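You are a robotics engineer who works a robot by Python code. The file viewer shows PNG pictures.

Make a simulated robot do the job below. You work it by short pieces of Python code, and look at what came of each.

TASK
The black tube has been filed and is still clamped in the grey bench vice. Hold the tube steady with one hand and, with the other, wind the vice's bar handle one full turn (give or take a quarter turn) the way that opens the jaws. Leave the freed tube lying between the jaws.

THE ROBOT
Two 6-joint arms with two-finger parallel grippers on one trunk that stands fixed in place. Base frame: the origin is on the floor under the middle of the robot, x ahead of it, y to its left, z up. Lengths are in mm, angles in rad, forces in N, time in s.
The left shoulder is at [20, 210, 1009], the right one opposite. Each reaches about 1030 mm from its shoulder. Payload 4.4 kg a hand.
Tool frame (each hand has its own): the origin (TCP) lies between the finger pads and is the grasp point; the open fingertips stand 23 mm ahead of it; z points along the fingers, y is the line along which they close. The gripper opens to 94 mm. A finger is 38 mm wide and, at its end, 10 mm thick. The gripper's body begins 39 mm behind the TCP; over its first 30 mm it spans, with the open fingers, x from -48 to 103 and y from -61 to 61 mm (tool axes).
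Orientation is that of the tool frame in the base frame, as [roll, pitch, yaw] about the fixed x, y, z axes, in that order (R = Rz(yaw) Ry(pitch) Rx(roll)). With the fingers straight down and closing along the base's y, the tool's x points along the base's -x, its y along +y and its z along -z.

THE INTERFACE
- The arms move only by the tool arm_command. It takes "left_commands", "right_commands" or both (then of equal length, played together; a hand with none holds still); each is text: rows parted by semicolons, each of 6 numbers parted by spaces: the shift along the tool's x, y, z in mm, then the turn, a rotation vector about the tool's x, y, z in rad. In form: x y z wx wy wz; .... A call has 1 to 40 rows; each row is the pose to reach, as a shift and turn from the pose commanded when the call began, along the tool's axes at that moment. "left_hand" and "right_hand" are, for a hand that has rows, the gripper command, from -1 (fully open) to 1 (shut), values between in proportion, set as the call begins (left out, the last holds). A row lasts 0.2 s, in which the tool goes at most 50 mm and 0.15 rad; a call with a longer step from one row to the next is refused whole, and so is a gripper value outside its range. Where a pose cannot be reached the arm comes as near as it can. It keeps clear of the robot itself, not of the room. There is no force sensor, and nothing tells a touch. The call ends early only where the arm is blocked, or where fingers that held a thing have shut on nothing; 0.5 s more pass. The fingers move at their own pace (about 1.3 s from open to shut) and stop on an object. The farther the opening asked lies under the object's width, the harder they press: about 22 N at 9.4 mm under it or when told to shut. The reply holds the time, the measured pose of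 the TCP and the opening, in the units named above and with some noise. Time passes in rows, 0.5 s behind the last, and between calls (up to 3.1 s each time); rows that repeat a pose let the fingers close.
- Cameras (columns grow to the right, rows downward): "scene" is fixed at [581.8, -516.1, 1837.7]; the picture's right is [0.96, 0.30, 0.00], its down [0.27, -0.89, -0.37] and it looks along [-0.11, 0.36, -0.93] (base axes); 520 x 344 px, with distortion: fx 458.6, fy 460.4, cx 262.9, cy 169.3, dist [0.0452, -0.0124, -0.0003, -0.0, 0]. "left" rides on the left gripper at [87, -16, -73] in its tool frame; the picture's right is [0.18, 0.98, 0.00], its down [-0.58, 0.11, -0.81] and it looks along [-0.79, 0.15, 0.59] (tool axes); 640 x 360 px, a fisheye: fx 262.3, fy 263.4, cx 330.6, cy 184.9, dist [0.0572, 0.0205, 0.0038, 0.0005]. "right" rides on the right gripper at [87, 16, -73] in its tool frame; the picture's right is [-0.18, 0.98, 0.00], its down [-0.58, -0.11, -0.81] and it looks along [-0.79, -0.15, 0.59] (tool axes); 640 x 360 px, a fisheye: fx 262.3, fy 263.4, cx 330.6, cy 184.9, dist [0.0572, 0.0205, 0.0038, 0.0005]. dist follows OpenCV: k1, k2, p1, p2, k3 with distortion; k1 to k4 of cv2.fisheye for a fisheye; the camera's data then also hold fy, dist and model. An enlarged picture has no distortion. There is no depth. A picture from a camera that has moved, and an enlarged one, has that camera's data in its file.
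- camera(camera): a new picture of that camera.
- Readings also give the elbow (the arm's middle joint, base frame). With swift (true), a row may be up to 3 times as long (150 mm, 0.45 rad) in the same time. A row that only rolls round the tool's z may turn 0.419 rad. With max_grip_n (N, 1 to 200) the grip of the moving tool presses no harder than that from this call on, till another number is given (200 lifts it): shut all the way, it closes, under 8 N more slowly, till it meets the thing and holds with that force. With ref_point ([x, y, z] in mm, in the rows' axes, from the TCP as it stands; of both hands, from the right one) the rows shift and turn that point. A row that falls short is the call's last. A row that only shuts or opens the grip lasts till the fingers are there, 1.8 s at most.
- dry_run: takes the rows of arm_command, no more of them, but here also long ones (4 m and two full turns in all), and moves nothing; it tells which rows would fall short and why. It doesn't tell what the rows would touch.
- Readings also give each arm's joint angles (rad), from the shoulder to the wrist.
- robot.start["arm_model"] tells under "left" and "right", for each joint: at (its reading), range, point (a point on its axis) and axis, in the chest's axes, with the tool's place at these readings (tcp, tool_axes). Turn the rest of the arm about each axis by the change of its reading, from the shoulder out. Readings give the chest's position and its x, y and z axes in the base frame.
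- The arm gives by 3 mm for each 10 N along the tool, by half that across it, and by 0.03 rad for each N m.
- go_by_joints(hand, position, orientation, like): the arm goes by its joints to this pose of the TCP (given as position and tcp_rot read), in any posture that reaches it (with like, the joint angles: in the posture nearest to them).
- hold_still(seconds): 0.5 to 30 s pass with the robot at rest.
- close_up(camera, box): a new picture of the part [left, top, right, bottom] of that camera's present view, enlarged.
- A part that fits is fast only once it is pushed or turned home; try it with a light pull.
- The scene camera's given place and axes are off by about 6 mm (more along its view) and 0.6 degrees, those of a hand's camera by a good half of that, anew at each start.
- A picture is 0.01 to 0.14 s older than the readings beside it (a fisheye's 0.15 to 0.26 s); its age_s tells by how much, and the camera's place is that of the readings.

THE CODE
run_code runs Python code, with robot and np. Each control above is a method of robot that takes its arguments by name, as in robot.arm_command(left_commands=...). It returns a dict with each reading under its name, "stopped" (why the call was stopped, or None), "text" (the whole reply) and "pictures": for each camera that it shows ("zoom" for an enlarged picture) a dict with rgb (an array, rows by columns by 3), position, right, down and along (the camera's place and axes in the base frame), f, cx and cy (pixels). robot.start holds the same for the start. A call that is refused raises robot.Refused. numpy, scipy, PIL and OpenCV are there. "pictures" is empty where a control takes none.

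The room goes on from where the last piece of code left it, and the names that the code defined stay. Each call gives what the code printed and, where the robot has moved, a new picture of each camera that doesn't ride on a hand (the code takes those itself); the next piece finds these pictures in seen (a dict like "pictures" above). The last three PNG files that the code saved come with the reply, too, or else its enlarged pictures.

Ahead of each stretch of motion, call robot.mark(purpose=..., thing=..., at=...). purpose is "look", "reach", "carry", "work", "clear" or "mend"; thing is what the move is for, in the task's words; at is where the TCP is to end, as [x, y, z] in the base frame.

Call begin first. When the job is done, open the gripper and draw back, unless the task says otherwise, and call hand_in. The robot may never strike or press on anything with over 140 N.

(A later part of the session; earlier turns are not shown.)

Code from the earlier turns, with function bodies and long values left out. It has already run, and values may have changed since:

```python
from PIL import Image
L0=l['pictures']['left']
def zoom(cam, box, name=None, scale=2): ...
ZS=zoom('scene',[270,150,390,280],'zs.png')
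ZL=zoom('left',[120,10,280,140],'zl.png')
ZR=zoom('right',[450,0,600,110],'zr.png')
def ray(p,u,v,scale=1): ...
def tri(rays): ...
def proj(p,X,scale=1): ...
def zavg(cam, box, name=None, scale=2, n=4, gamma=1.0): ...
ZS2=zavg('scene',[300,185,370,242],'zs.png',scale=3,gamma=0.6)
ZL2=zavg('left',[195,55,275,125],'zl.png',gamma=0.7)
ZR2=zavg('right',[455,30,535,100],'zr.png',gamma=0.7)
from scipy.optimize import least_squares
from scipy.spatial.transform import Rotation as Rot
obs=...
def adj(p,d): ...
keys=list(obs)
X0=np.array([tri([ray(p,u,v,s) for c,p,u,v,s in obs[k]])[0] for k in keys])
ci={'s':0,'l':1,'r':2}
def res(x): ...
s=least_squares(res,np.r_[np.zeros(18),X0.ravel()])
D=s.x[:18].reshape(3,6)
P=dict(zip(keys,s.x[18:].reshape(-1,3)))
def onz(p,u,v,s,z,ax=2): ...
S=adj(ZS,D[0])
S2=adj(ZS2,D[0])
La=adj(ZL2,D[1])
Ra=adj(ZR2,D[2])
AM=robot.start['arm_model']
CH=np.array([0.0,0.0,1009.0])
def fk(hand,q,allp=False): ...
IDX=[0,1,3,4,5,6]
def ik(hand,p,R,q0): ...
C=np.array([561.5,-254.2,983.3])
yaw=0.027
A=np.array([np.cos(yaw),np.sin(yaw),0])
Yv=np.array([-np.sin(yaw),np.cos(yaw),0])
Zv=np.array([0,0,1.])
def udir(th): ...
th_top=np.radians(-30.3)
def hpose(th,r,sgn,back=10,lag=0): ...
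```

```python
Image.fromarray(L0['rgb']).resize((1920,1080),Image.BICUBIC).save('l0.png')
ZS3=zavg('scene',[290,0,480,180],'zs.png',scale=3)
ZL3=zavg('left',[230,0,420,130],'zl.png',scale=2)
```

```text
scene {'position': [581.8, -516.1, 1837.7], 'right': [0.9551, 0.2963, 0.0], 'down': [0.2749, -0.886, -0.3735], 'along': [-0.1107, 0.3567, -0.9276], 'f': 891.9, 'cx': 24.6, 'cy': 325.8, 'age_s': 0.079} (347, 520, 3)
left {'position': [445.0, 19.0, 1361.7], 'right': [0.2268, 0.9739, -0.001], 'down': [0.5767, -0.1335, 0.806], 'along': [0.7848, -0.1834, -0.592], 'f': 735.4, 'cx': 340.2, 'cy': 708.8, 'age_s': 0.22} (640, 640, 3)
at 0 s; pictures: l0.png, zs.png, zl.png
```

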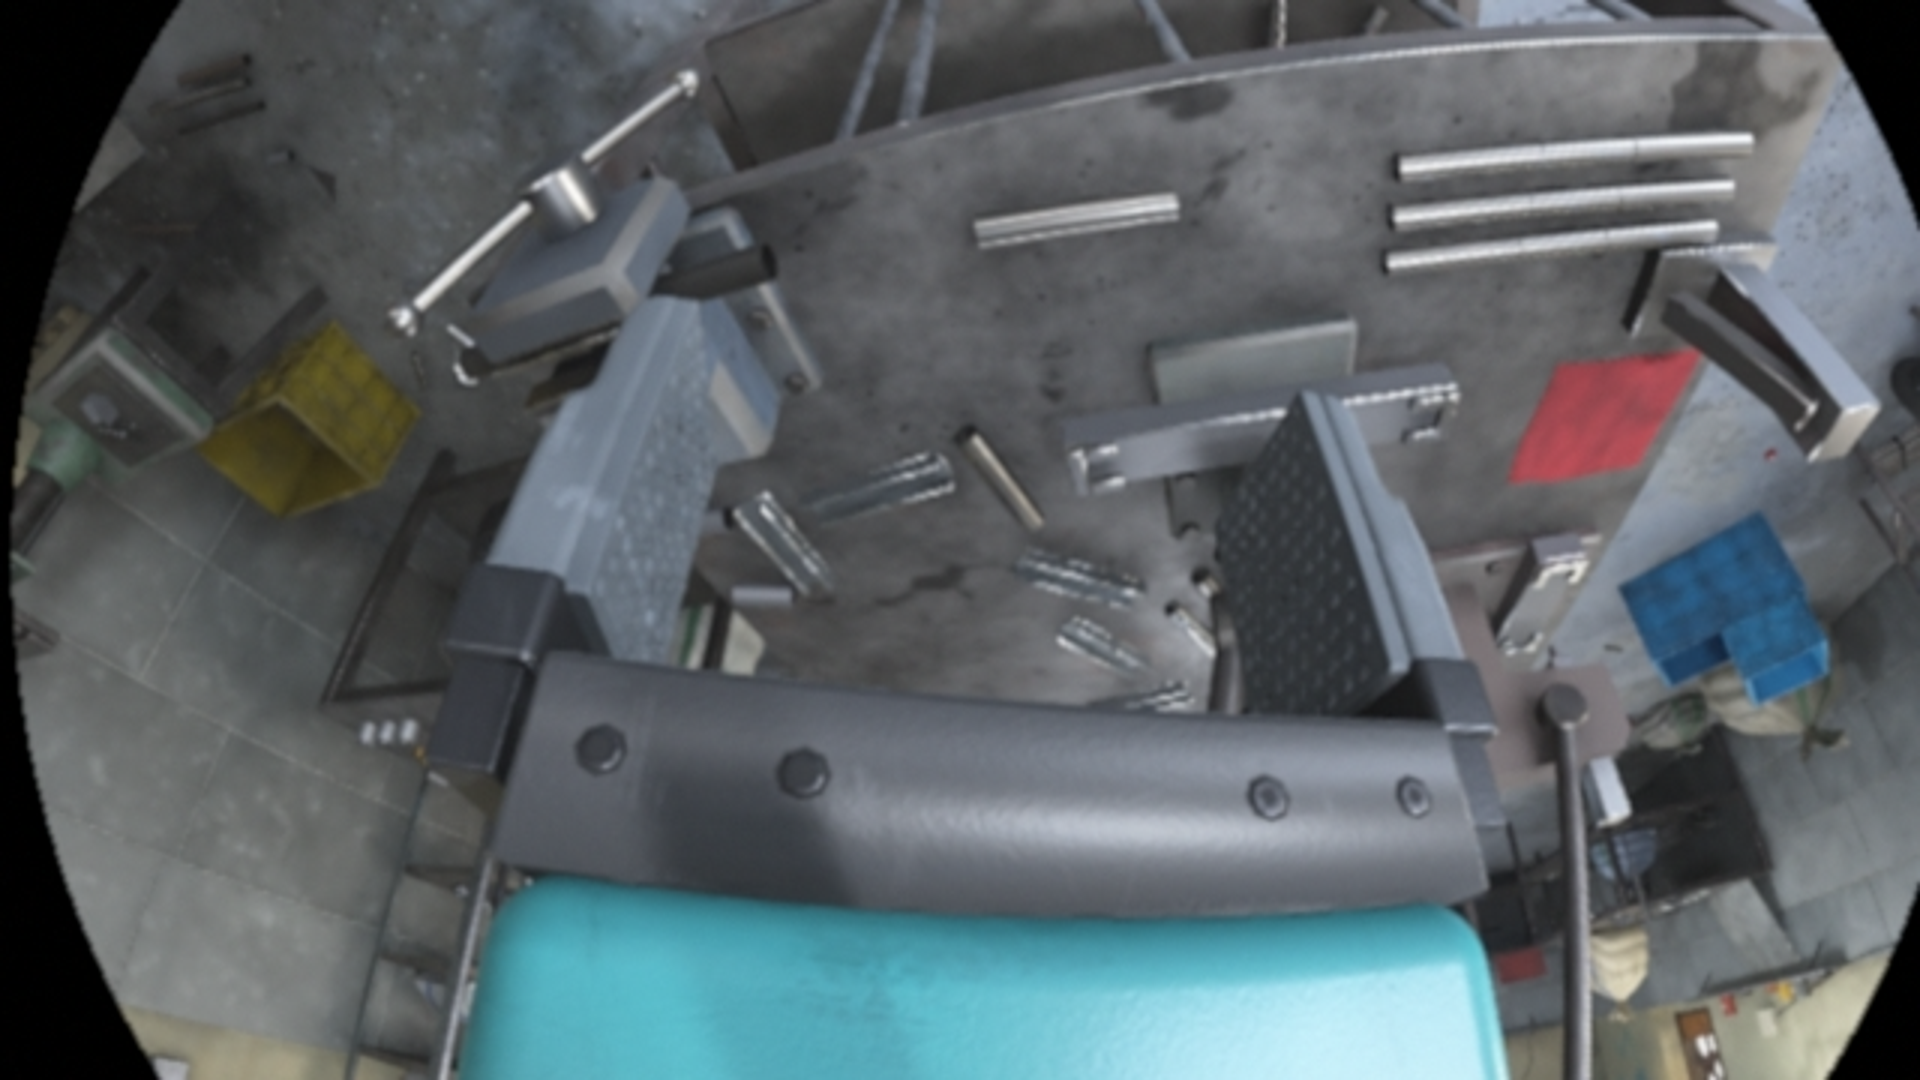

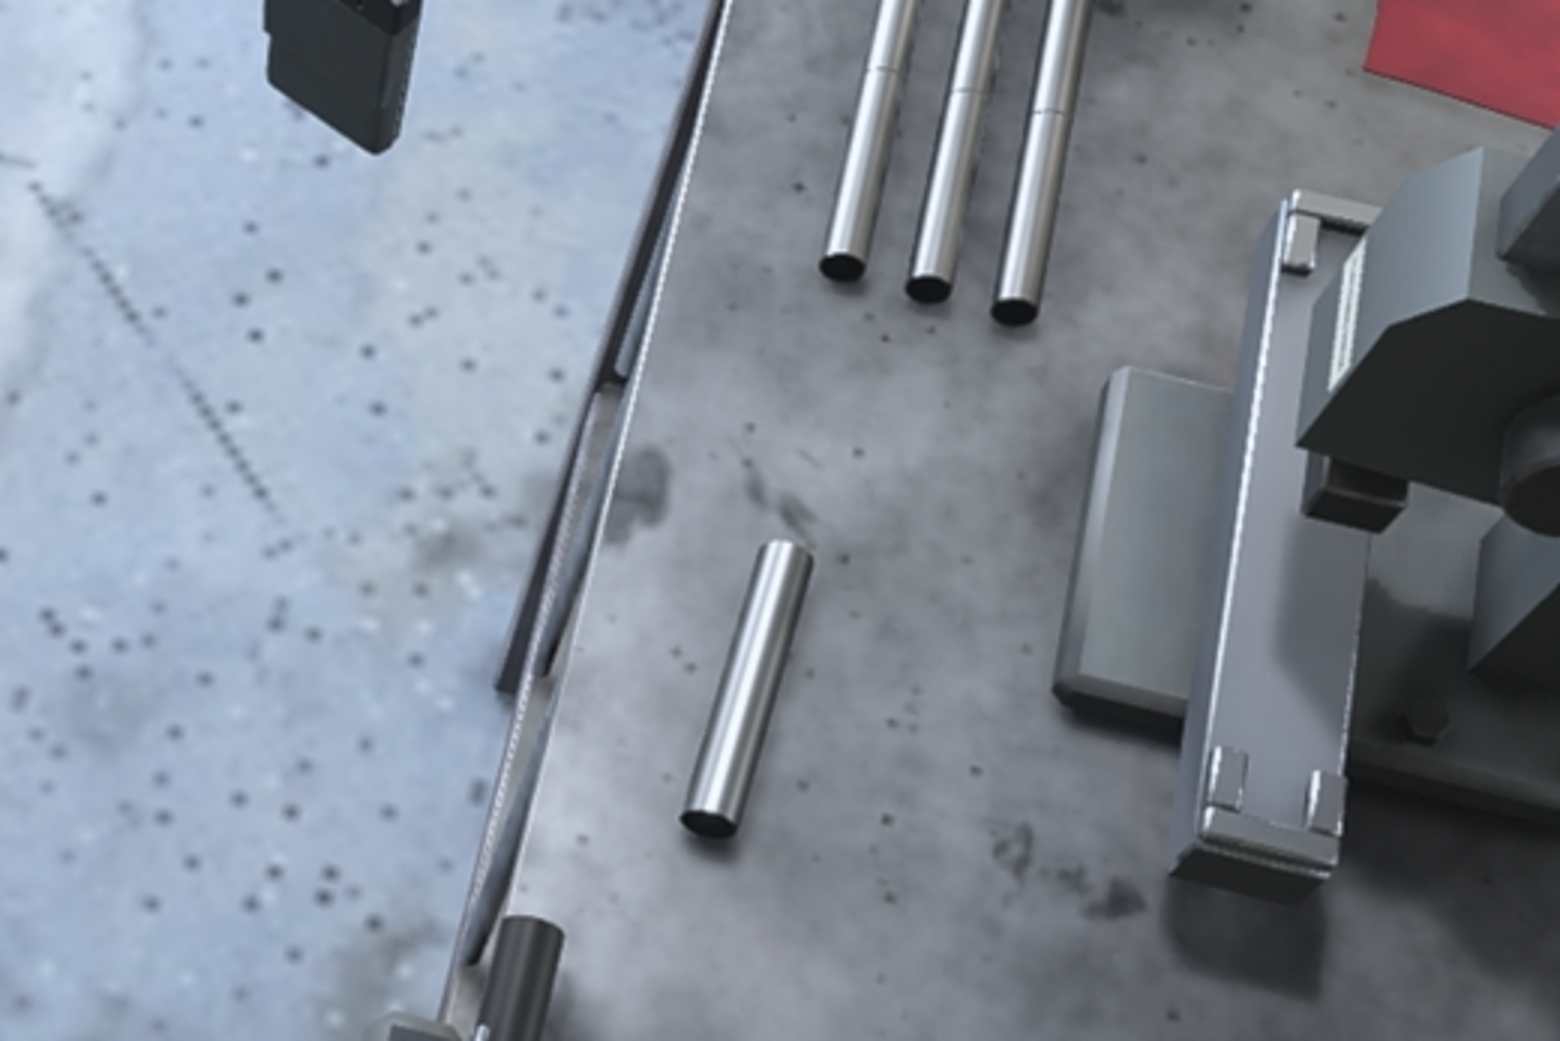

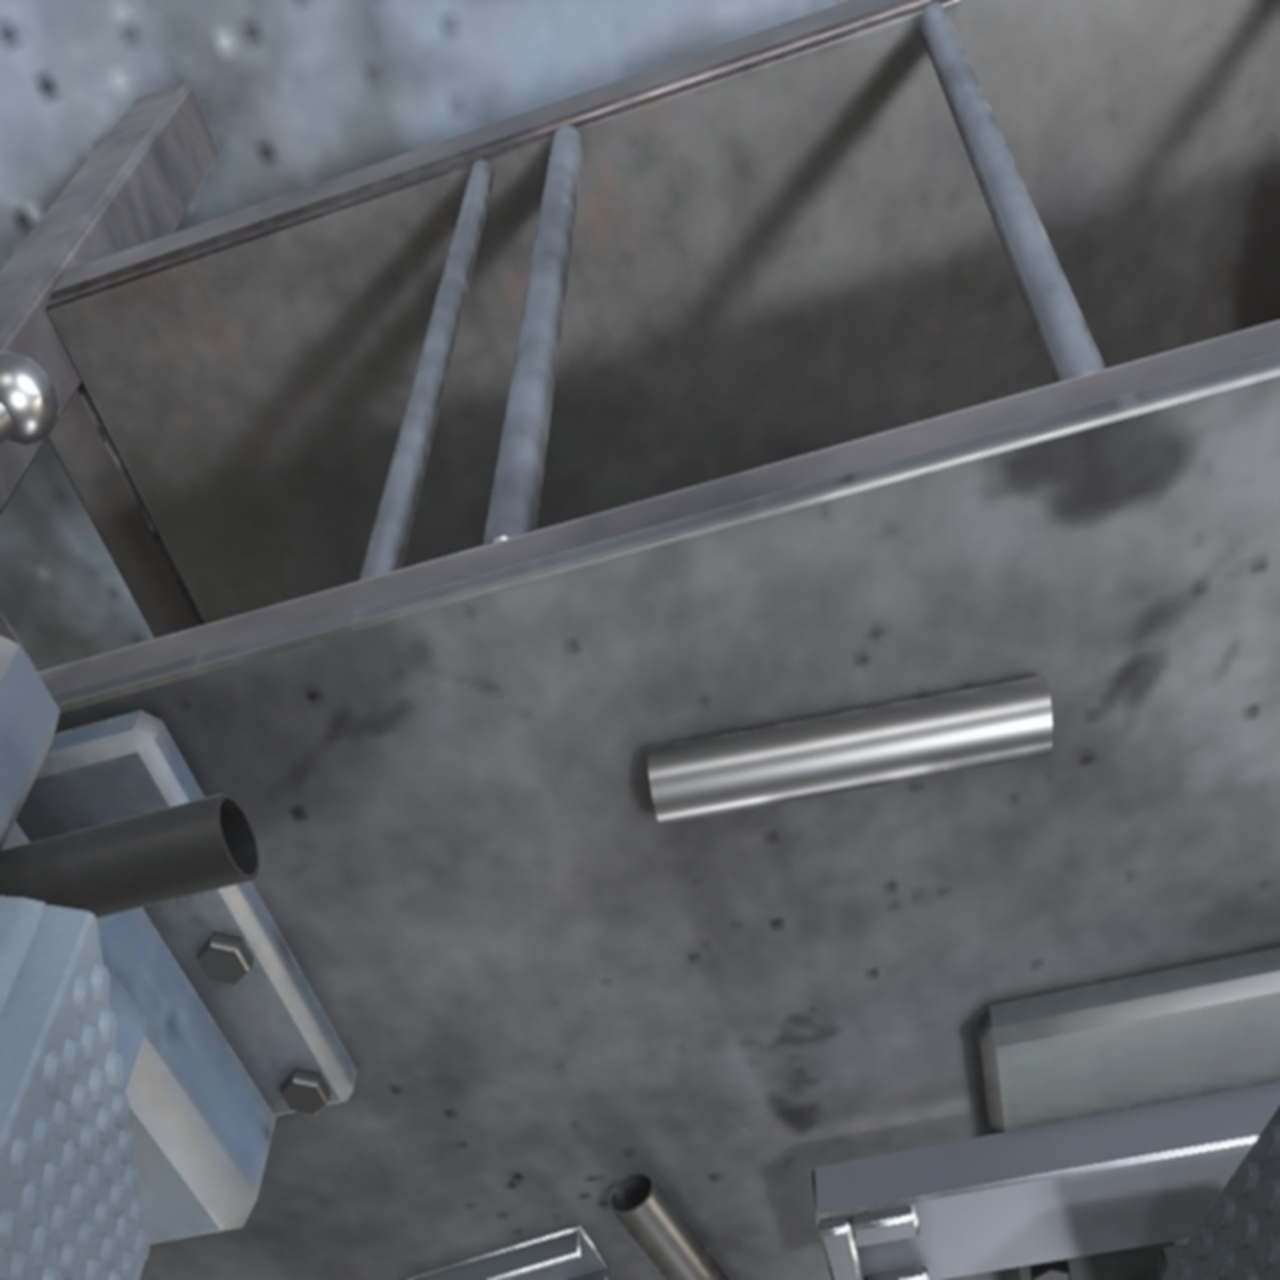

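```python
S3=adj(ZS3,D[0]);L3=adj(ZL3,D[1])
print('offcut',tri([ray(S3,709,824,3),ray(L3,654,787,2)]),tri([ray(S3,786,554,3),ray(L3,1048,713,2)]))
print('spot',tri([ray(S3,887,819,3),ray(L3,694,958,2)]),tri([ray(S3,976,770,3),ray(L3,873,972,2)]))
print('machine corner',tri([ray(S3,1205,835,3),ray(L3,818,1222,2)]))
# pad geometry in the tool frame
Lt=dict(L0);Rl=Rot.from_euler('xyz',robot.start['left_tcp_rot']).as_matrix()
Lt['position']=Rl.T@(L0['position']-np.array(robot.start['left_position']))
for k in('right','down','along'):Lt[k]=Rl.T@L0[k]
print(Lt['position'])
for uv in((1302,392),(1393,670),(1217,520),(1217,580),(1248,712),(1325,714)): print(uv,onz(Lt,*uv,3,47,1))
for uv in((698,303),(580,595),(718,460),(678,662)): print(uv,onz(Lt,*uv,3,-47,1))
for uv in((545,652),(1455,728)): print('rail',onz(Lt,*uv,3,-39,2))
TE=np.array([630.6,-142.5,1014.8])
def lpose(tilt,depth=14):
    z=-np.cos(tilt)*Yv-np.sin(tilt)*Zv; y=A; x=np.cross(y,z)
    return TE-depth*Yv,np.stack([x,y,z],1)
for t in(35,45,50,60):
    p,R=lpose(np.radians(t));q,e=ik('left',p,R,robot.start['left_joint angles']);print(t,q,e,R[:,0]);print(fk('left',q,True)[2][3:].round(0), [ (p+R@np.array(c)).round(0) for c in((103,0,-39),(-48,0,-39),(87,-16,-73),(-19,0,23),(19,0,23))])
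```

```text
offcut (array([686.925, -46.556, 935.576]), [0.6, 0.6]) (array([690.142,  72.98 , 937.486]), [1.2, 1.2])
spot (array([740.697, -41.885, 958.158]), [6.5, 6.5]) (array([779.537,  10.92 , 924.4  ]), [1.0, 1.0])
machine corner (array([849.378, -21.364, 975.729]), [2.5, 2.5])
[ 86.541 -13.447 -71.921]
(1302, 392) [19.489 47.    15.525]
(1393, 670) [ 19.48   47.    -31.999]
(1217, 520) [-13.931  47.     16.791]
(1217, 580) [-18.23   47.      6.408]
(1248, 712) [-15.932  47.    -20.622]
(1325, 714) [  4.133  47.    -30.406]
(698, 303) [  7.921 -47.     30.148]
(580, 595) [  9.595 -47.    -26.598]
(718, 460) [-31.608 -47.     32.053]
(678, 662) [-40.908 -47.     -8.156]
rail [ 19.179 -44.478 -39.   ]
rail [ 18.812  54.803 -39.   ]
35 [-0.338  0.826  0.     1.769 -2.003 -0.627  0.951] 1.3853777250471844e-15 [-0.015  0.573 -0.819]
[[ 371.  192. 1321.]
 [ 462.  135. 1257.]
 [ 627.  -12. 1116.]
 [ 629.  -69. 1076.]] [array([629., -66., 953.]), array([ 631., -152., 1076.]), array([612., -47., 985.]), array([ 632., -186., 1017.]), array([ 631., -164.,  986.])]
45 [-0.509  0.85   0.     1.423  0.579  0.715 -1.452] 7.767545307173815e-16 [-0.019  0.707 -0.707]
[[ 351.  132. 1333.]
 [ 453.   63. 1310.]
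 [ 628.  -31. 1140.]
 [ 629.  -81. 1090.]] [array([628., -56., 970.]), array([ 631., -163., 1076.]), array([ 612.,  -44., 1005.]), array([ 632., -186., 1012.]), array([ 631., -159.,  985.])]
50 [-0.534  0.852  0.     1.421  0.445  0.722 -1.328] 1.2318136677770857e-15 [-0.021  0.766 -0.643]
[[ 346.  124. 1336.]
 [ 447.   52. 1314.]
 [ 628.  -43. 1150.]
 [ 629.  -88. 1097.]] [array([628., -53., 978.]), array([ 631., -168., 1076.]), array([ 612.,  -43., 1015.]), array([ 632., -186., 1009.]), array([ 631., -157.,  985.])]
60 [-0.579  0.863  0.     1.411  0.198  0.771 -1.103] 8.698461789959958e-16 [-0.023  0.866 -0.5  ]
[[ 340.  107. 1337.]
 [ 437.   31. 1316.]
 [ 629.  -68. 1168.]
 [ 630. -103. 1107.]] [array([628., -48., 997.]), array([ 632., -179., 1073.]), array([ 612.,  -45., 1035.]), array([ 632., -184., 1004.]), array([ 631., -152.,  985.])]
at 0 s; pictures: none, as the robot has not moved
```

```python
from scipy.spatial.transform import Slerp
CMD={}
for h in('left','right'):
    T=np.array(AM[h]['tool_axes']).T;U,_,V=np.linalg.svd(T)
    CMD[h]=((np.array(AM[h]['tcp'])+CH+np.array(robot.start[h+'_position']))/2,U@V)
def rows(hand,poses):
    p0,R0=CMD[hand];out=[]
    for p,R in poses:
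        d=R0.T@(p-p0);w=Rot.from_matrix(R0.T@R).as_rotvec()
        out.append(' '.join('%.2f'%v for v in d)+' '+' '.join('%.5f'%v for v in w))
    return '; '.join(out)
def ease(n,ramp=0.3):
    t=(np.arange(n)+0.5)/n;v=np.minimum(1,np.minimum(t,1-t)/ramp);s=np.cumsum(v);return s/s[-1]
def line(a,b,n,ramp=0.3):
    sl=Slerp([0,1],Rot.from_matrix([a[1],b[1]]))
    return [(a[0]+(b[0]-a[0])*s,sl(min(s,1)).as_matrix()) for s in ease(n,ramp)]
def steps(hand,poses):
    ps=[CMD[hand]]+poses
    return max(np.linalg.norm(b[0]-a[0]) for a,b in zip(ps,ps[1:])),max(Rot.from_matrix(a[1].T@b[1]).magnitude() for a,b in zip(ps,ps[1:]))
def meas(r,h): return np.array(r[h+'_position']),Rot.from_euler('xyz',r[h+'_tcp_rot']).as_matrix()
def report(r):
    print(r['text']);print('stopped',r['stopped'])
    for h in('left','right'):
        p,R=meas(r,h);print(h,'err',p-CMD[h][0],Rot.from_matrix(R@CMD[h][1].T).as_rotvec())
def G(w): return 1-2*w/94
TILT=np.radians(45)
pg,Rg=lpose(TILT,14)
pre=(pg-55*Rg[:,2],Rg)
pathL=line(CMD['left'],pre,15)
print(steps('left',pathL),pre[0])
print(robot.dry_run(left_commands=rows('left',pathL+line(pre,(pg,Rg),4)))['text'])
```

```text
(np.float64(26.58683070970882), 0.12808754781191015) [ 629.928 -117.618 1053.691]
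every row is in reach
at 0 s; pictures: scene
```

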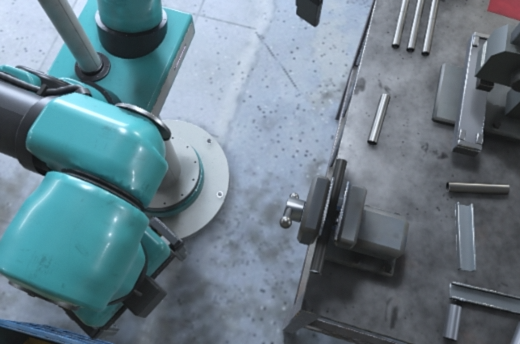

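```python
robot.mark(purpose="reach",thing="black tube",at=pg.round(1).tolist())
r=robot.arm_command(left_commands=rows('left',pathL),left_hand=G(56));CMD['left']=pre
report(r)
L1=robot.camera(camera='left')['pictures']['left']
print({k:v for k,v in L1.items() if k!='rgb'})
from PIL import ImageDraw
def show(p,name,pts=(),scale=2,gamma=0.8):
    b=(255*(p['rgb']/255.)**gamma).astype(np.uint8)
    im=Image.fromarray(b);im=im.resize((im.width*scale,im.height*scale),Image.BICUBIC);d=ImageDraw.Draw(im)
    if len(pts):
        for u,v in proj(p,np.array(pts,float),scale): d.ellipse([u-3,v-3,u+3,v+3],outline='red')
    im.save(name)
show(L1,'l1.png',[P[k] for k in('top','bot','tube+','fp+','rp+')],3)
ZL4=zavg('left',[190,60,450,280]);show(ZL4,'zl.png',[P[k] for k in('top','bot','tube+','fp+','rp+')])
```

```text
time_s: 3.5
left_position: [631.1, -116.2, 1053.8]
left_tcp_rot: [-3.137, 0.783, 1.603]
left_gripper_width: 56.1
left_joint angles: [-0.48, 0.768, 0.0, 1.445, 0.545, 0.778, -1.428]
left_elbow: [334.6, 164.1, 1351.3]
right_position: [429.0, -488.2, 1319.6]
right_tcp_rot: [3.141, 0.002, 2.73]
right_gripper_width: 94.0
right_joint angles: [0.068, 0.014, 0.0, 1.499, -0.349, 1.599, 0.328]
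right_elbow: [66.6, -374.3, 1448.0]
left joints allow a turn about the tool's z of: [1.571, -4.363]
chest position: [0.9, -0.6, 1008.5]
chest axes: [[1.0, 0.0, 0.0001], [0.0, 1.0, 0.0], [-0.0001, 0.0, 1.0]]
stopped None
left err [1.172 1.418 0.109] [0.002 0.003 0.002]
right err [0.2  0.   0.15] [-0.001  0.     0.001]
{'position': array([ 611.6,   -3. , 1044. ]), 'right': array([ 0.979,  0.158, -0.133]), 'down': array([0.108, 0.159, 0.981]), 'along': array([ 0.176, -0.975,  0.139]), 'f': 262.3, 'cx': 330.6, 'cy': 184.9, 'fy': 263.4, 'dist': array([0.057, 0.021, 0.004, 0.001]), 'model': 'fisheye', 'age_s': 0.195}
left {'position': [611.6, -3.0, 1044.0], 'right': [0.9785, 0.1578, -0.133], 'down': [0.1077, 0.1594, 0.9813], 'along': [0.176, -0.9745, 0.1389], 'f': 562.7, 'cx': 349.8, 'cy': 360.0, 'age_s': 0.195} (640, 640, 3)
at 4 s; pictures: scene, l1.png, zl.png
```

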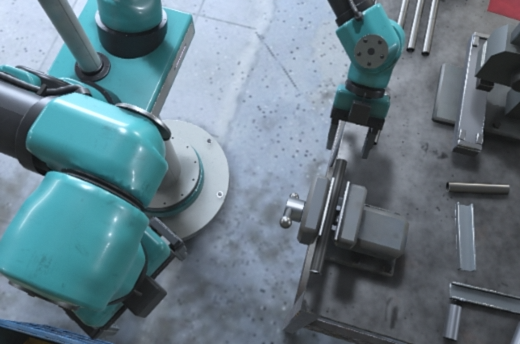

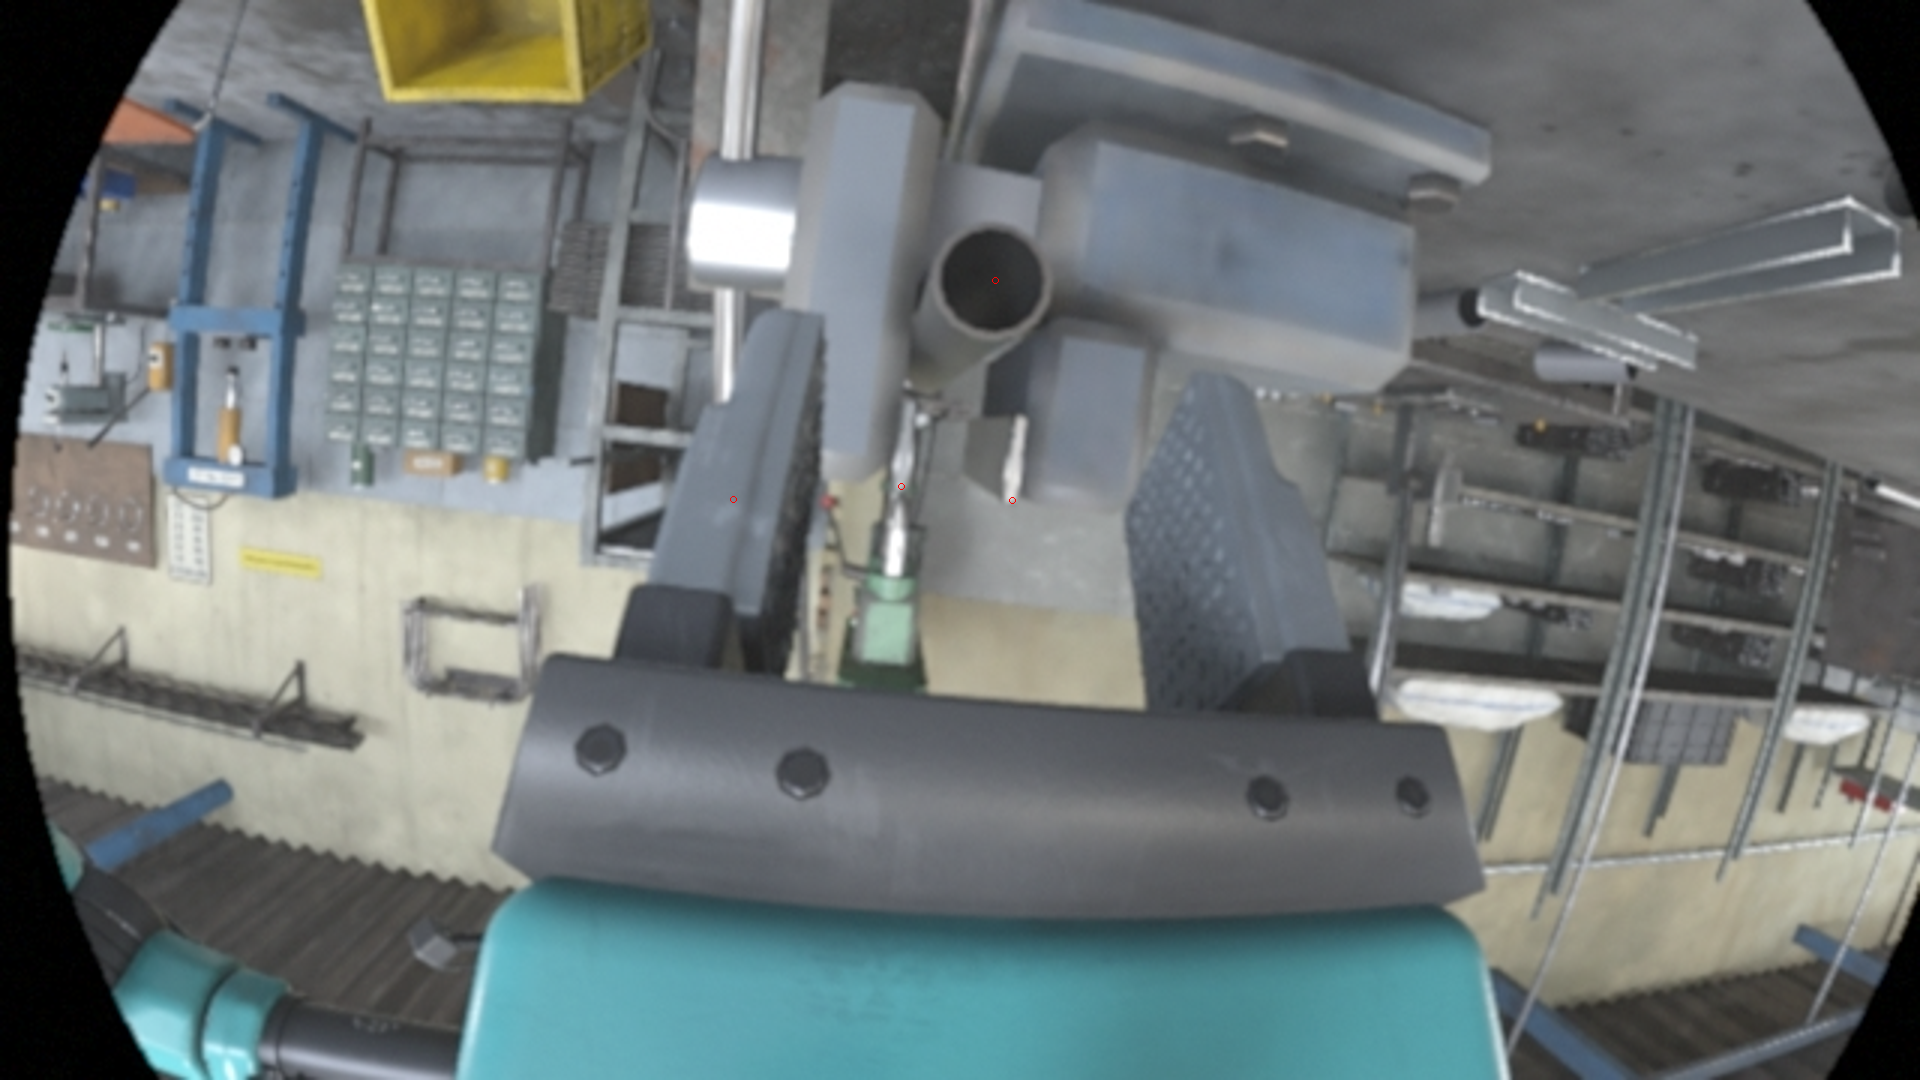

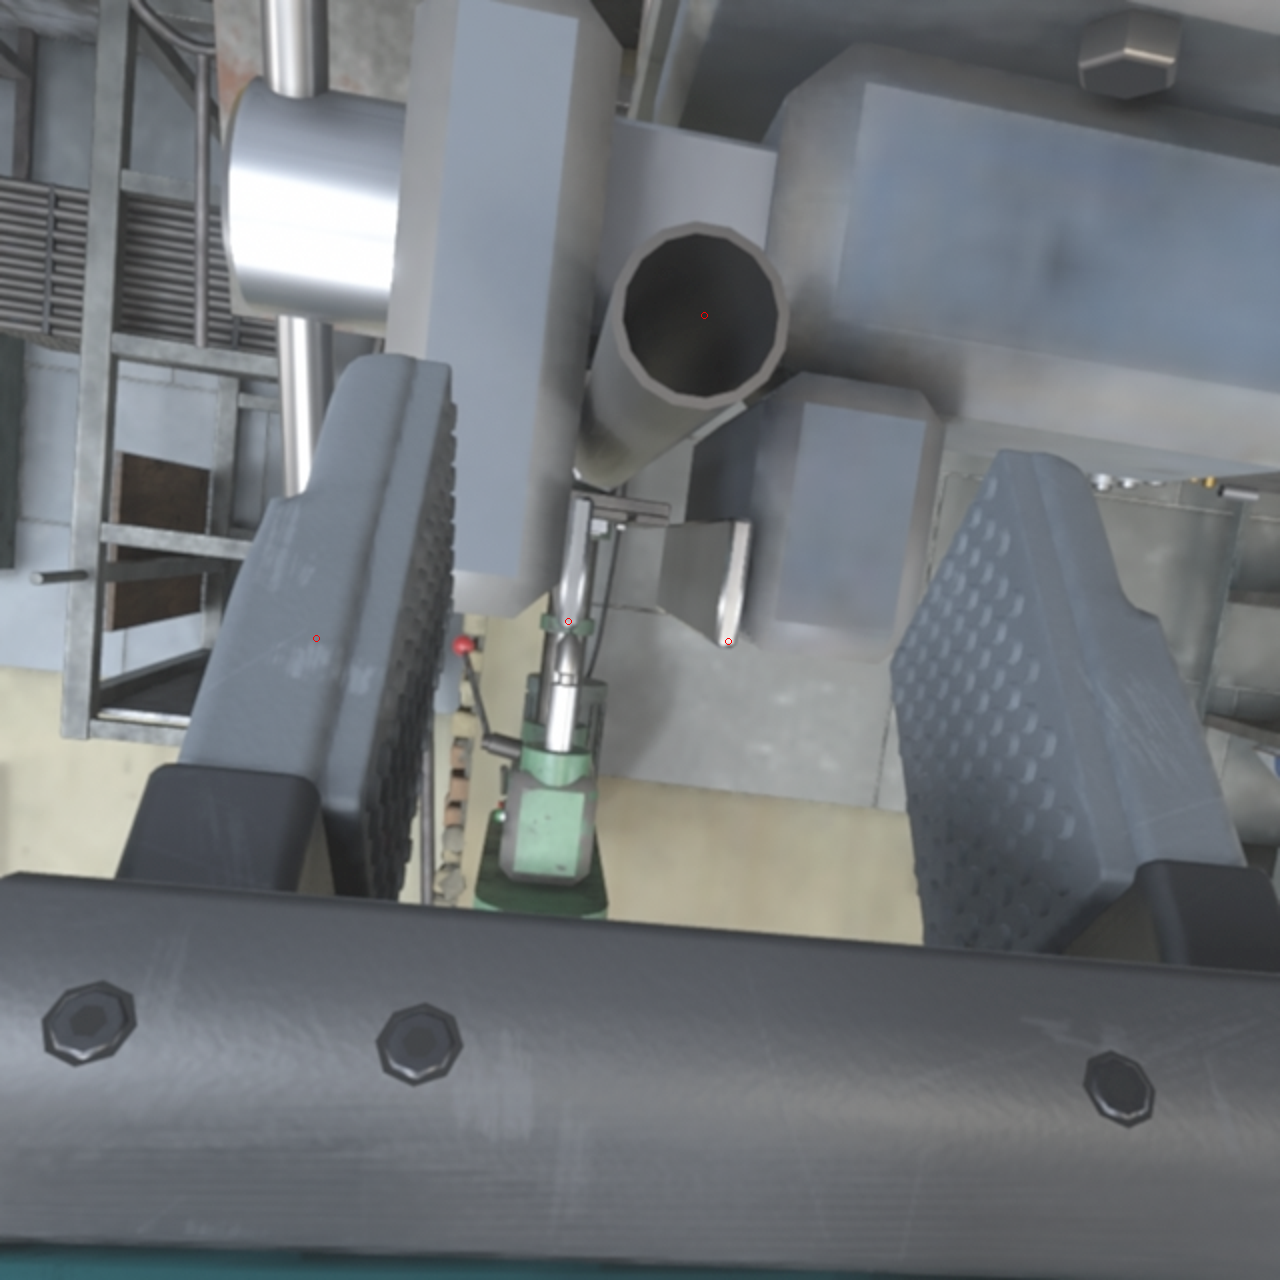

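```python
pm,Rm=meas(r,'left')
def intool(p,pm,Rm):
    q=dict(p);q['position']=Rm.T@(np.array(p['position'])-pm)
    for k in('right','down','along'):q[k]=Rm.T@np.array(p[k])
    return q
Zt=intool(ZL4,pm,Rm);print(Zt['position'],Zt['right'],Zt['down'],Zt['along'])
def camy(Zt,a,b,w):
    _,d1=ray(Zt,*a,2);_,d2=ray(Zt,*b,2)
    n1=np.hypot(d1[0],d1[2]);n2=np.hypot(d2[0],d2[2]);s1=d1[1]/n1;s2=d2[1]/n2
    L=w/(s2-s1);return -(s1+s2)/2*L,L,d1[[0,2]]/n1*L,d2[[0,2]]/n2*L
print(camy(Zt,(449,364),(999,451),57.5))
print(camy(Zt,(360,808),(1102,880),57.5))
o,d=ray(Zt,702,315,2);dist=np.linalg.norm(P['tube+']-ZL4['position']);print(dist,'tube end rel cam',d*dist,'abs',o+d*dist)
print('dia',np.linalg.norm(ray(Zt,614,315,2)[1]-ray(Zt,790,315,2)[1])*dist)
print('far end',onz(ZL4,598,438,2,-363.5,1))
ZS5=zavg('scene',[290,90,410,210]);show(ZS5,'zs.png',scale=3)
```

```text
[ 87.553 -16.182 -73.234] [0.183 0.983 0.001] [-0.582  0.109 -0.806] [-0.792  0.147  0.592]
(np.float64(-16.91889538831714), np.float64(118.38190153062416), array([-71.995,  93.974]), array([-72.21 ,  93.808]))
(np.float64(-17.280924429380992), np.float64(84.2120333825683), array([-72.451,  42.924]), array([-72.512,  42.822]))
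143.74745611910984 tube end rel cam [-78.768  14.823 119.328] abs [ 8.784 -1.358 46.094]
dia 21.093264477244503
far end [ 632.691 -363.5   1010.585]
scene {'position': [581.8, -516.1, 1837.7], 'right': [0.9551, 0.2963, 0.0], 'down': [0.2749, -0.886, -0.3735], 'along': [-0.1107, 0.3567, -0.9276], 'f': 1332.1, 'cx': 7.9, 'cy': 228.9, 'age_s': 0.054} (347, 520, 3)
at 4 s; pictures: zs.png
```

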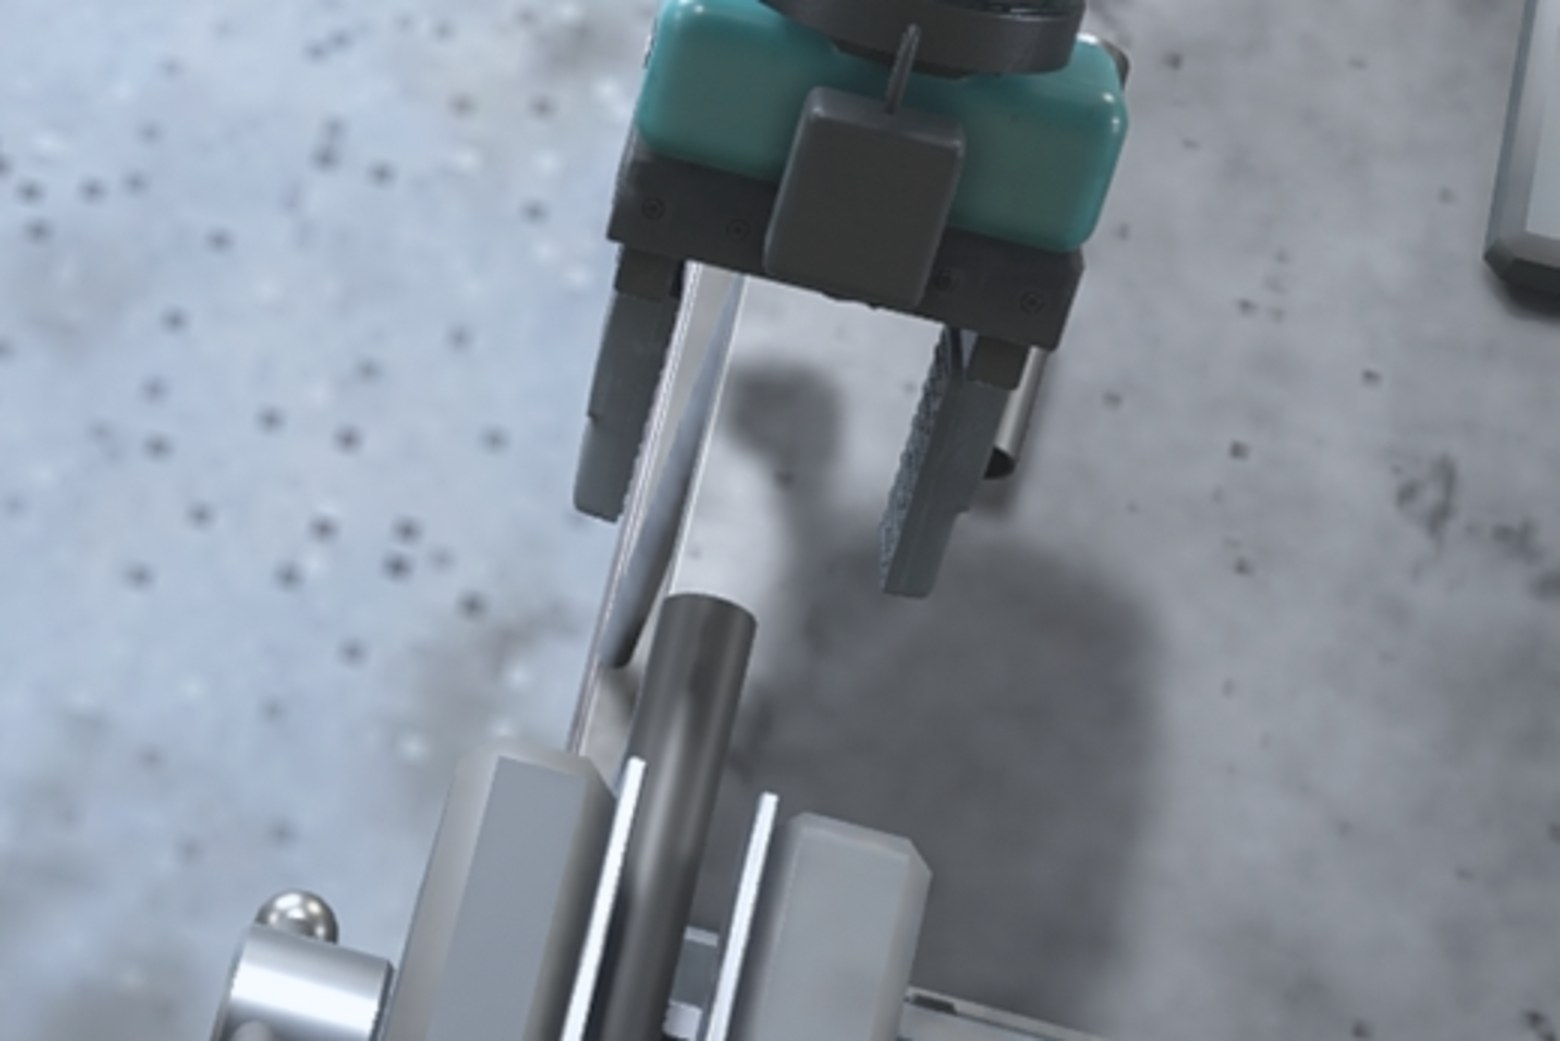

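```python
S5=adj(ZS5,D[0])
a=onz(S5,617,520,3,1050);b=onz(S5,885,592,3,1050);print(a,b,np.linalg.norm(a-b),((a+b)/2)@A)
a=onz(S5,666,600,3,1015);b=onz(S5,757,620,3,1015);print(a,b,np.linalg.norm(a-b),((a+b)/2)@A)
print('cmd',CMD['left'][0]@A,'meas',pm@A)
```

```text
[ 604.708 -143.176 1050.   ] [ 663.498 -142.456 1050.   ] 58.79428049479868 630.0167100464921
[ 620.769 -142.278 1015.   ] [ 641.266 -140.942 1015.   ] 20.540402088717613 626.9643235595123
cmd 626.5231277174839 meas 627.7329592045501
at 4 s; pictures: none, as the robot has not moved
```

```python
pg=pg-2.1*A-0.7*Yv
robot.mark(purpose="reach",thing="black tube",at=pg.round(1).tolist())
path=line(CMD['left'],(pg,Rg),5)
r=robot.arm_command(left_commands=rows('left',path));CMD['left']=(pg,Rg)
report(r)
ZL5=zavg('left',[190,60,450,280])
if r['stopped'] is None:
    r=robot.arm_command(left_commands='0 0 0 0 0 0',left_hand=1)
    report(r)
ZL6=zavg('left',[190,60,450,280])
show(ZL5,'zl5.png',[P[k] for k in('top','bot','tube+','fp+','rp+')],scale=1)
show(ZL6,'zl6.png',[P[k] for k in('top','bot','tube+','fp+','rp+')],scale=2)
ZS6=zavg('scene',[270,150,390,280]);show(ZS6,'zs.png',scale=2)
```

```text
time_s: 4.8
left_position: [630.6, -157.7, 1013.0]
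left_tcp_rot: [-3.137, 0.781, 1.604]
left_gripper_width: 56.1
left_joint angles: [-0.511, 0.85, 0.0, 1.426, 0.576, 0.714, -1.443]
left_elbow: [349.4, 130.2, 1331.8]
right_position: [429.1, -488.3, 1319.5]
right_tcp_rot: [3.141, 0.002, 2.73]
right_gripper_width: 94.0
right_joint angles: [0.068, 0.014, 0.0, 1.499, -0.349, 1.599, 0.328]
right_elbow: [66.6, -374.3, 1448.0]
left joints allow a turn about the tool's z of: [1.571, -4.363]
chest position: [1.0, -0.7, 1008.5]
chest axes: [[1.0, 0.0, -0.0001], [0.0, 1.0, 0.0001], [0.0001, -0.0001, 1.0]]
stopped None
left err [ 1.702 -0.449 -1.8  ] [0.004 0.003 0.003]
right err [ 0.3  -0.1   0.05] [-0.001  0.     0.001]
left {'position': [610.9, -43.2, 1004.9], 'right': [0.9784, 0.1587, -0.1329], 'down': [0.1073, 0.1598, 0.9813], 'along': [0.1769, -0.9743, 0.1393], 'f': 562.7, 'cx': 349.8, 'cy': 360.0, 'age_s': 0.208} (640, 640, 3)
time_s: 5.8
left_position: [630.4, -157.6, 1013.3]
left_tcp_rot: [-3.136, 0.784, 1.605]
left_gripper_width: 21.8
left_joint angles: [-0.511, 0.85, 0.0, 1.426, 0.576, 0.714, -1.445]
left_elbow: [349.4, 130.2, 1331.8]
right_position: [429.0, -488.2, 1319.6]
right_tcp_rot: [3.141, 0.002, 2.73]
right_gripper_width: 94.0
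right_joint angles: [0.068, 0.014, 0.0, 1.499, -0.349, 1.599, 0.328]
right_elbow: [66.6, -374.3, 1448.0]
left joints allow a turn about the tool's z of: [1.571, -4.363]
chest position: [0.9, -0.6, 1008.5]
chest axes: [[1.0, 0.0, 0.0], [0.0, 1.0, 0.0], [0.0, 0.0, 1.0]]
stopped None
left err [ 1.502 -0.349 -1.5  ] [0.001 0.004 0.003]
right err [0.2  0.   0.15] [-0.001  0.     0.001]
left {'position': [610.8, -43.1, 1005.2], 'right': [0.9785, 0.1582, -0.1324], 'down': [0.1069, 0.1602, 0.9812], 'along': [0.1764, -0.9743, 0.1398], 'f': 562.7, 'cx': 349.8, 'cy': 360.0, 'age_s': 0.21} (640, 640, 3)
scene {'position': [581.8, -516.1, 1837.7], 'right': [0.9551, 0.2963, 0.0], 'down': [0.2749, -0.886, -0.3735], 'along': [-0.1107, 0.3567, -0.9276], 'f': 1230.2, 'cx': 80.5, 'cy': 51.4, 'age_s': 0.103} (347, 520, 3)
at 6 s; pictures: scene, zl5.png, zl6.png, zs.png
```

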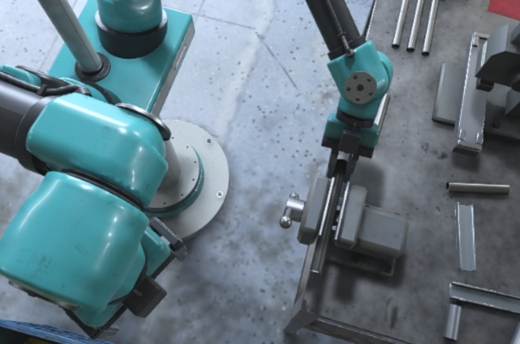

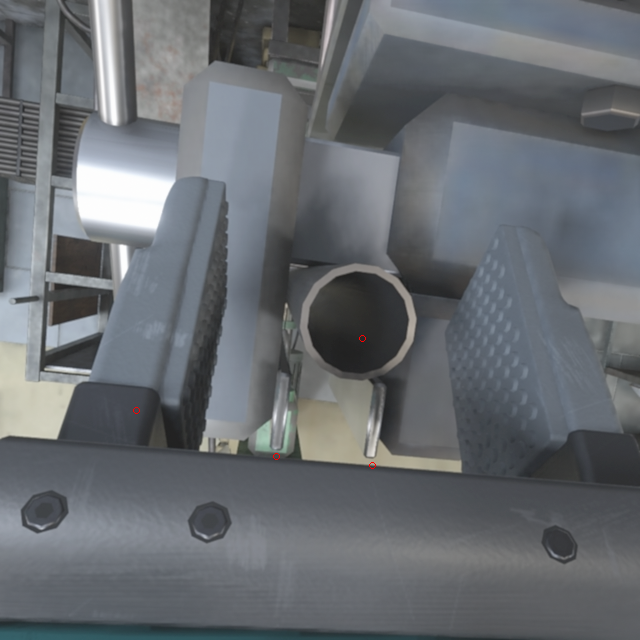

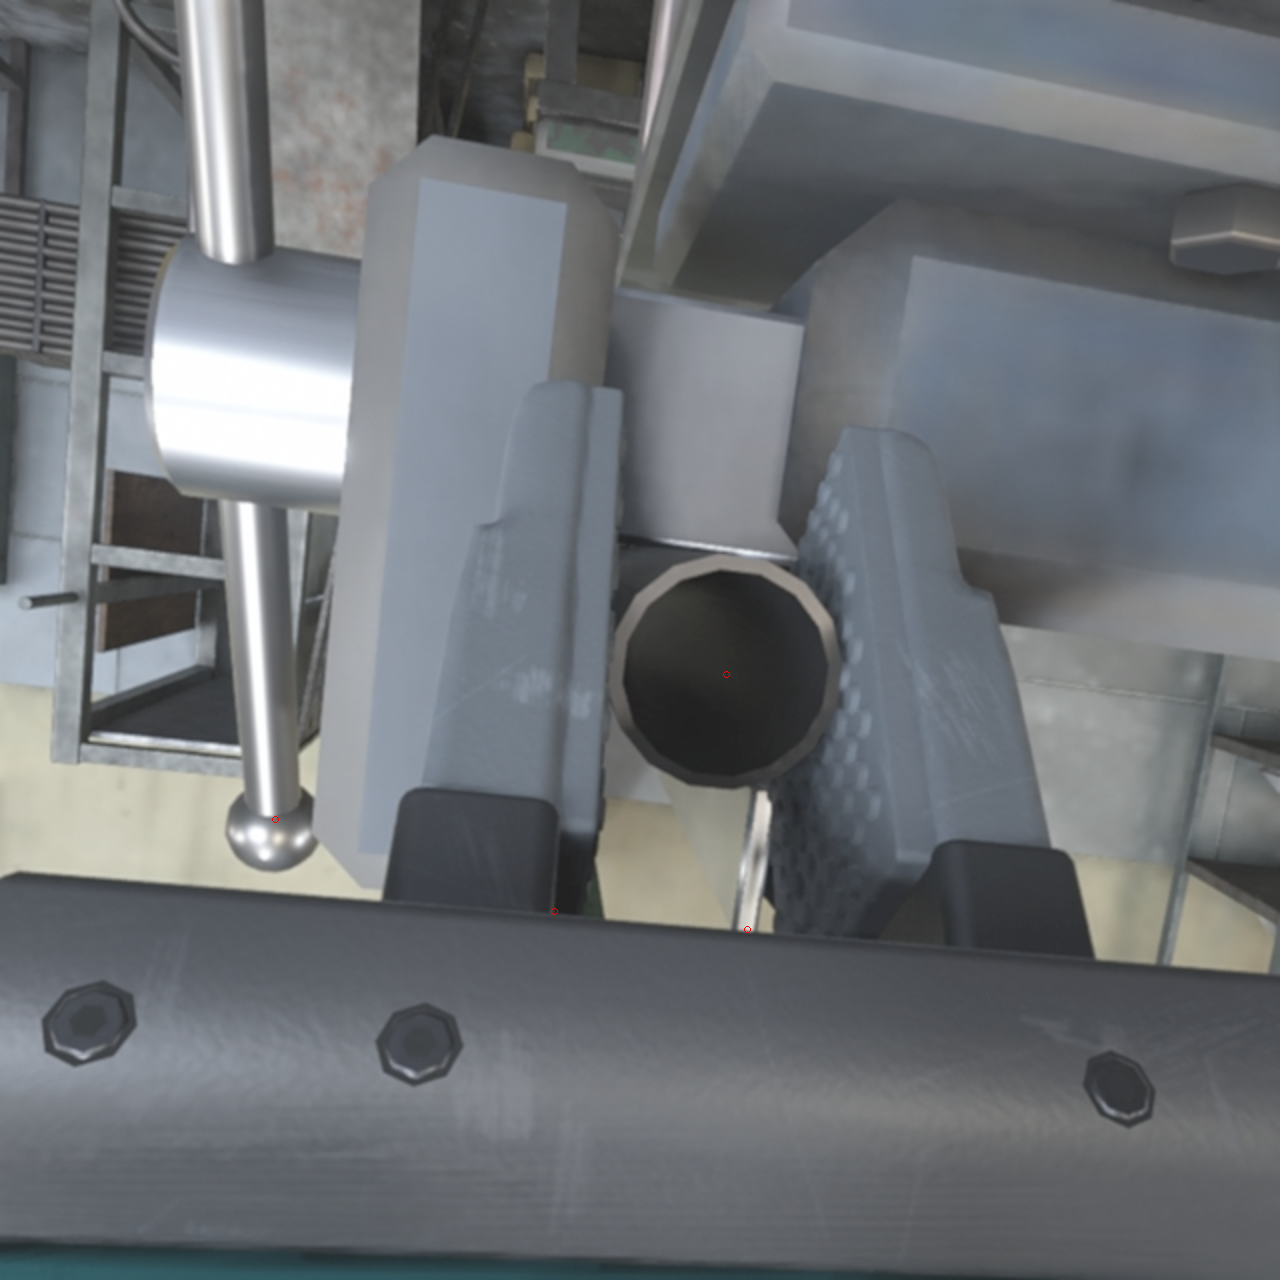

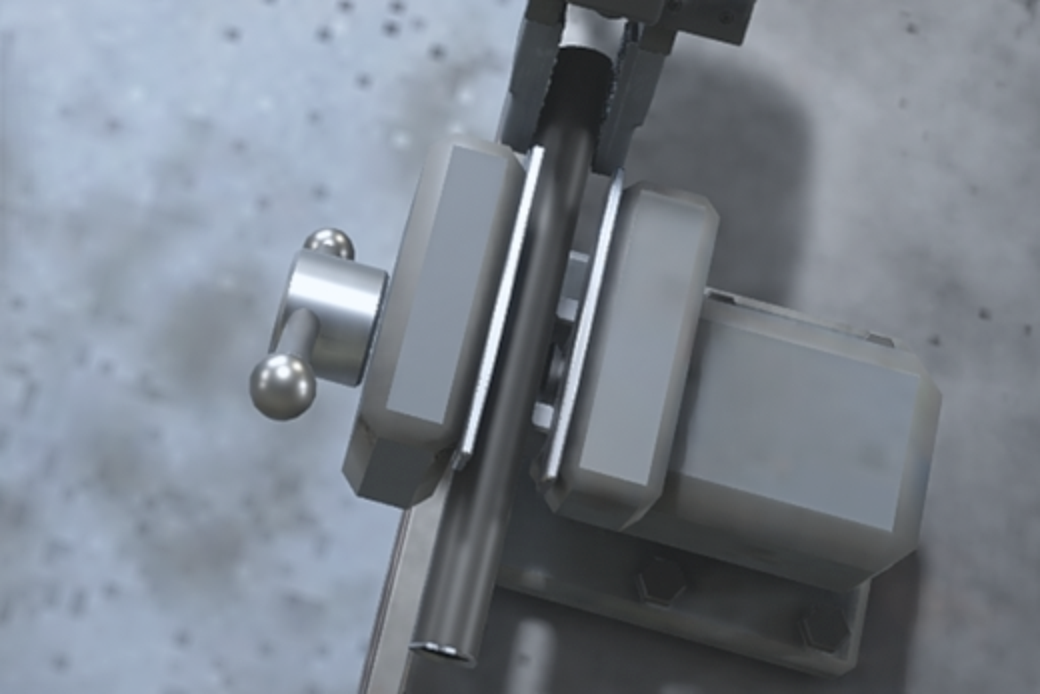

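```python
RB=108.6; LAG=np.radians(22.0); BALL=np.array([-7.0,0,7.0])
def wpose(phi,lag,ax=0):
    th=th_top+phi;x=udir(th+lag);R=np.stack([x,np.cross(A,x),A],1)
    return C+RB*udir(th)-R@BALL+ax*A,R
pgr,Rgr=wpose(0,LAG)
preR=(pgr-35*Rgr[:,2]+30*Rgr[:,0],Rgr)
q0=np.array(AM['right']['at'])
q1,e=ik('right',*preR,[0,0.3,0,2.4,0,-1.2,2.9]);print(preR[0],q1,e)
qg,e=ik('right',pgr,Rgr,q1);print(pgr,qg)
def reach_path(qa,qb,pa,pb,n):
    out=[];q=qa.copy();qs=[]
    for s in ease(n,0.2):
        qq=qa+(qb-qa)*s;tgt=pa+(pb-pa)*s
        def f(x):
            w=qq.copy();w[[0,1,3]]=x;return fk('right',w)[0]-tgt
        qq[[0,1,3]]=least_squares(f,q[[0,1,3]]).x;q=qq;qs.append(q.copy())
        out.append(fk('right',q))
    return out,qs
pathR,qs=reach_path(q0,q1,CMD['right'][0],preR[0],27)
pathR[-1]=preR
for (p,R),q in zip(pathR,qs): print(p.round(0),R[:,2],q)
print(steps('right',pathR))
circ=[wpose(np.radians(k),LAG*(1-k/360)) for k in range(0,361,30)]
print(robot.dry_run(right_commands=rows('right',pathR+circ))['text'])
```

```text
[ 521.139 -315.445 1113.677] [-0.008  0.183  0.     2.512 -0.02  -1.116  2.945] 1.7274958209084076e-15
[ 556.009 -310.171 1083.991] [ 0.008  0.306  0.     2.45  -0.036 -1.176  2.95 ]
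[ 429. -487. 1319.] [ 0.012  0.001 -1.   ] [ 0.068  0.012  0.     1.504 -0.347  1.588  0.339]
[ 430. -485. 1316.] [ 0.039  0.003 -0.999] [ 0.067  0.002  0.     1.523 -0.343  1.553  0.373]
[ 432. -482. 1312.] [ 0.083  0.008 -0.997] [ 0.064 -0.014  0.     1.554 -0.336  1.495  0.429]
[ 435. -476. 1305.] [ 0.144  0.014 -0.989] [ 0.062 -0.035  0.     1.598 -0.326  1.413  0.507]
[ 439. -470. 1297.] [ 0.22   0.024 -0.975] [ 0.06  -0.06   0.     1.653 -0.313  1.309  0.608]
[ 443. -462. 1288.] [ 0.307  0.038 -0.951] [ 0.06  -0.088  0.     1.718 -0.298  1.183  0.729]
[ 447. -454. 1278.] [ 0.39   0.051 -0.92 ] [ 0.06  -0.112  0.     1.783 -0.283  1.058  0.85 ]
[ 451. -446. 1269.] [ 0.467  0.065 -0.882] [ 0.062 -0.133  0.     1.845 -0.268  0.932  0.971]
[ 456. -438. 1259.] [ 0.538  0.077 -0.839] [ 0.064 -0.15   0.     1.906 -0.252  0.807  1.092]
[ 460. -430. 1250.] [ 0.604  0.089 -0.792] [ 0.066 -0.163  0.     1.966 -0.237  0.681  1.213]
[ 464. -422. 1240.] [ 0.664  0.098 -0.741] [ 0.068 -0.171  0.     2.023 -0.222  0.556  1.334]
[ 469. -414. 1231.] [ 0.718  0.106 -0.687] [ 0.07  -0.175  0.     2.078 -0.207  0.43   1.455]
[ 473. -406. 1221.] [ 0.767  0.112 -0.632] [ 0.07  -0.175  0.     2.131 -0.192  0.305  1.576]
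[ 477. -398. 1212.] [ 0.81   0.116 -0.574] [ 0.07  -0.169  0.     2.182 -0.176  0.179  1.697]
[ 481. -390. 1202.] [ 0.848  0.117 -0.516] [ 0.069 -0.159  0.     2.23  -0.161  0.054  1.818]
[ 486. -382. 1193.] [ 0.881  0.117 -0.458] [ 0.066 -0.143  0.     2.274 -0.146 -0.072  1.939]
[ 490. -374. 1183.] [ 0.909  0.114 -0.4  ] [ 0.062 -0.122  0.     2.316 -0.131 -0.197  2.06 ]
[ 494. -366. 1174.] [ 0.933  0.108 -0.343] [ 0.056 -0.096  0.     2.355 -0.116 -0.323  2.181]
[ 498. -358. 1164.] [ 0.953  0.101 -0.286] [ 0.049 -0.064  0.     2.39  -0.1   -0.448  2.302]
[ 503. -350. 1155.] [ 0.969  0.091 -0.23 ] [ 0.041 -0.028  0.     2.421 -0.085 -0.574  2.423]
[ 507. -342. 1145.] [ 0.981  0.08  -0.176] [ 0.031  0.014  0.     2.449 -0.07  -0.699  2.544]
[ 511. -334. 1136.] [ 0.99   0.066 -0.122] [ 0.02   0.06   0.     2.473 -0.055 -0.825  2.665]
[ 515. -327. 1128.] [ 0.996  0.053 -0.078] [ 0.011  0.102  0.     2.49  -0.042 -0.93   2.766]
[ 518. -322. 1122.] [ 0.998  0.042 -0.044] [ 0.003  0.136  0.     2.501 -0.032 -1.011  2.844]
[ 520. -318. 1117.] [ 0.999  0.034 -0.019] [-0.003  0.162  0.     2.507 -0.025 -1.069  2.9  ]
[ 521. -316. 1115.] [ 1.     0.029 -0.005] [-0.006  0.178  0.     2.511 -0.021 -1.104  2.934]
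[ 521. -315. 1114.] [1.    0.027 0.   ] [-0.008  0.183  0.     2.512 -0.02  -1.116  2.945]
(np.float64(13.134794172162271), 0.15131715952006494)
every row is in reach
at 6 s; pictures: scene
```

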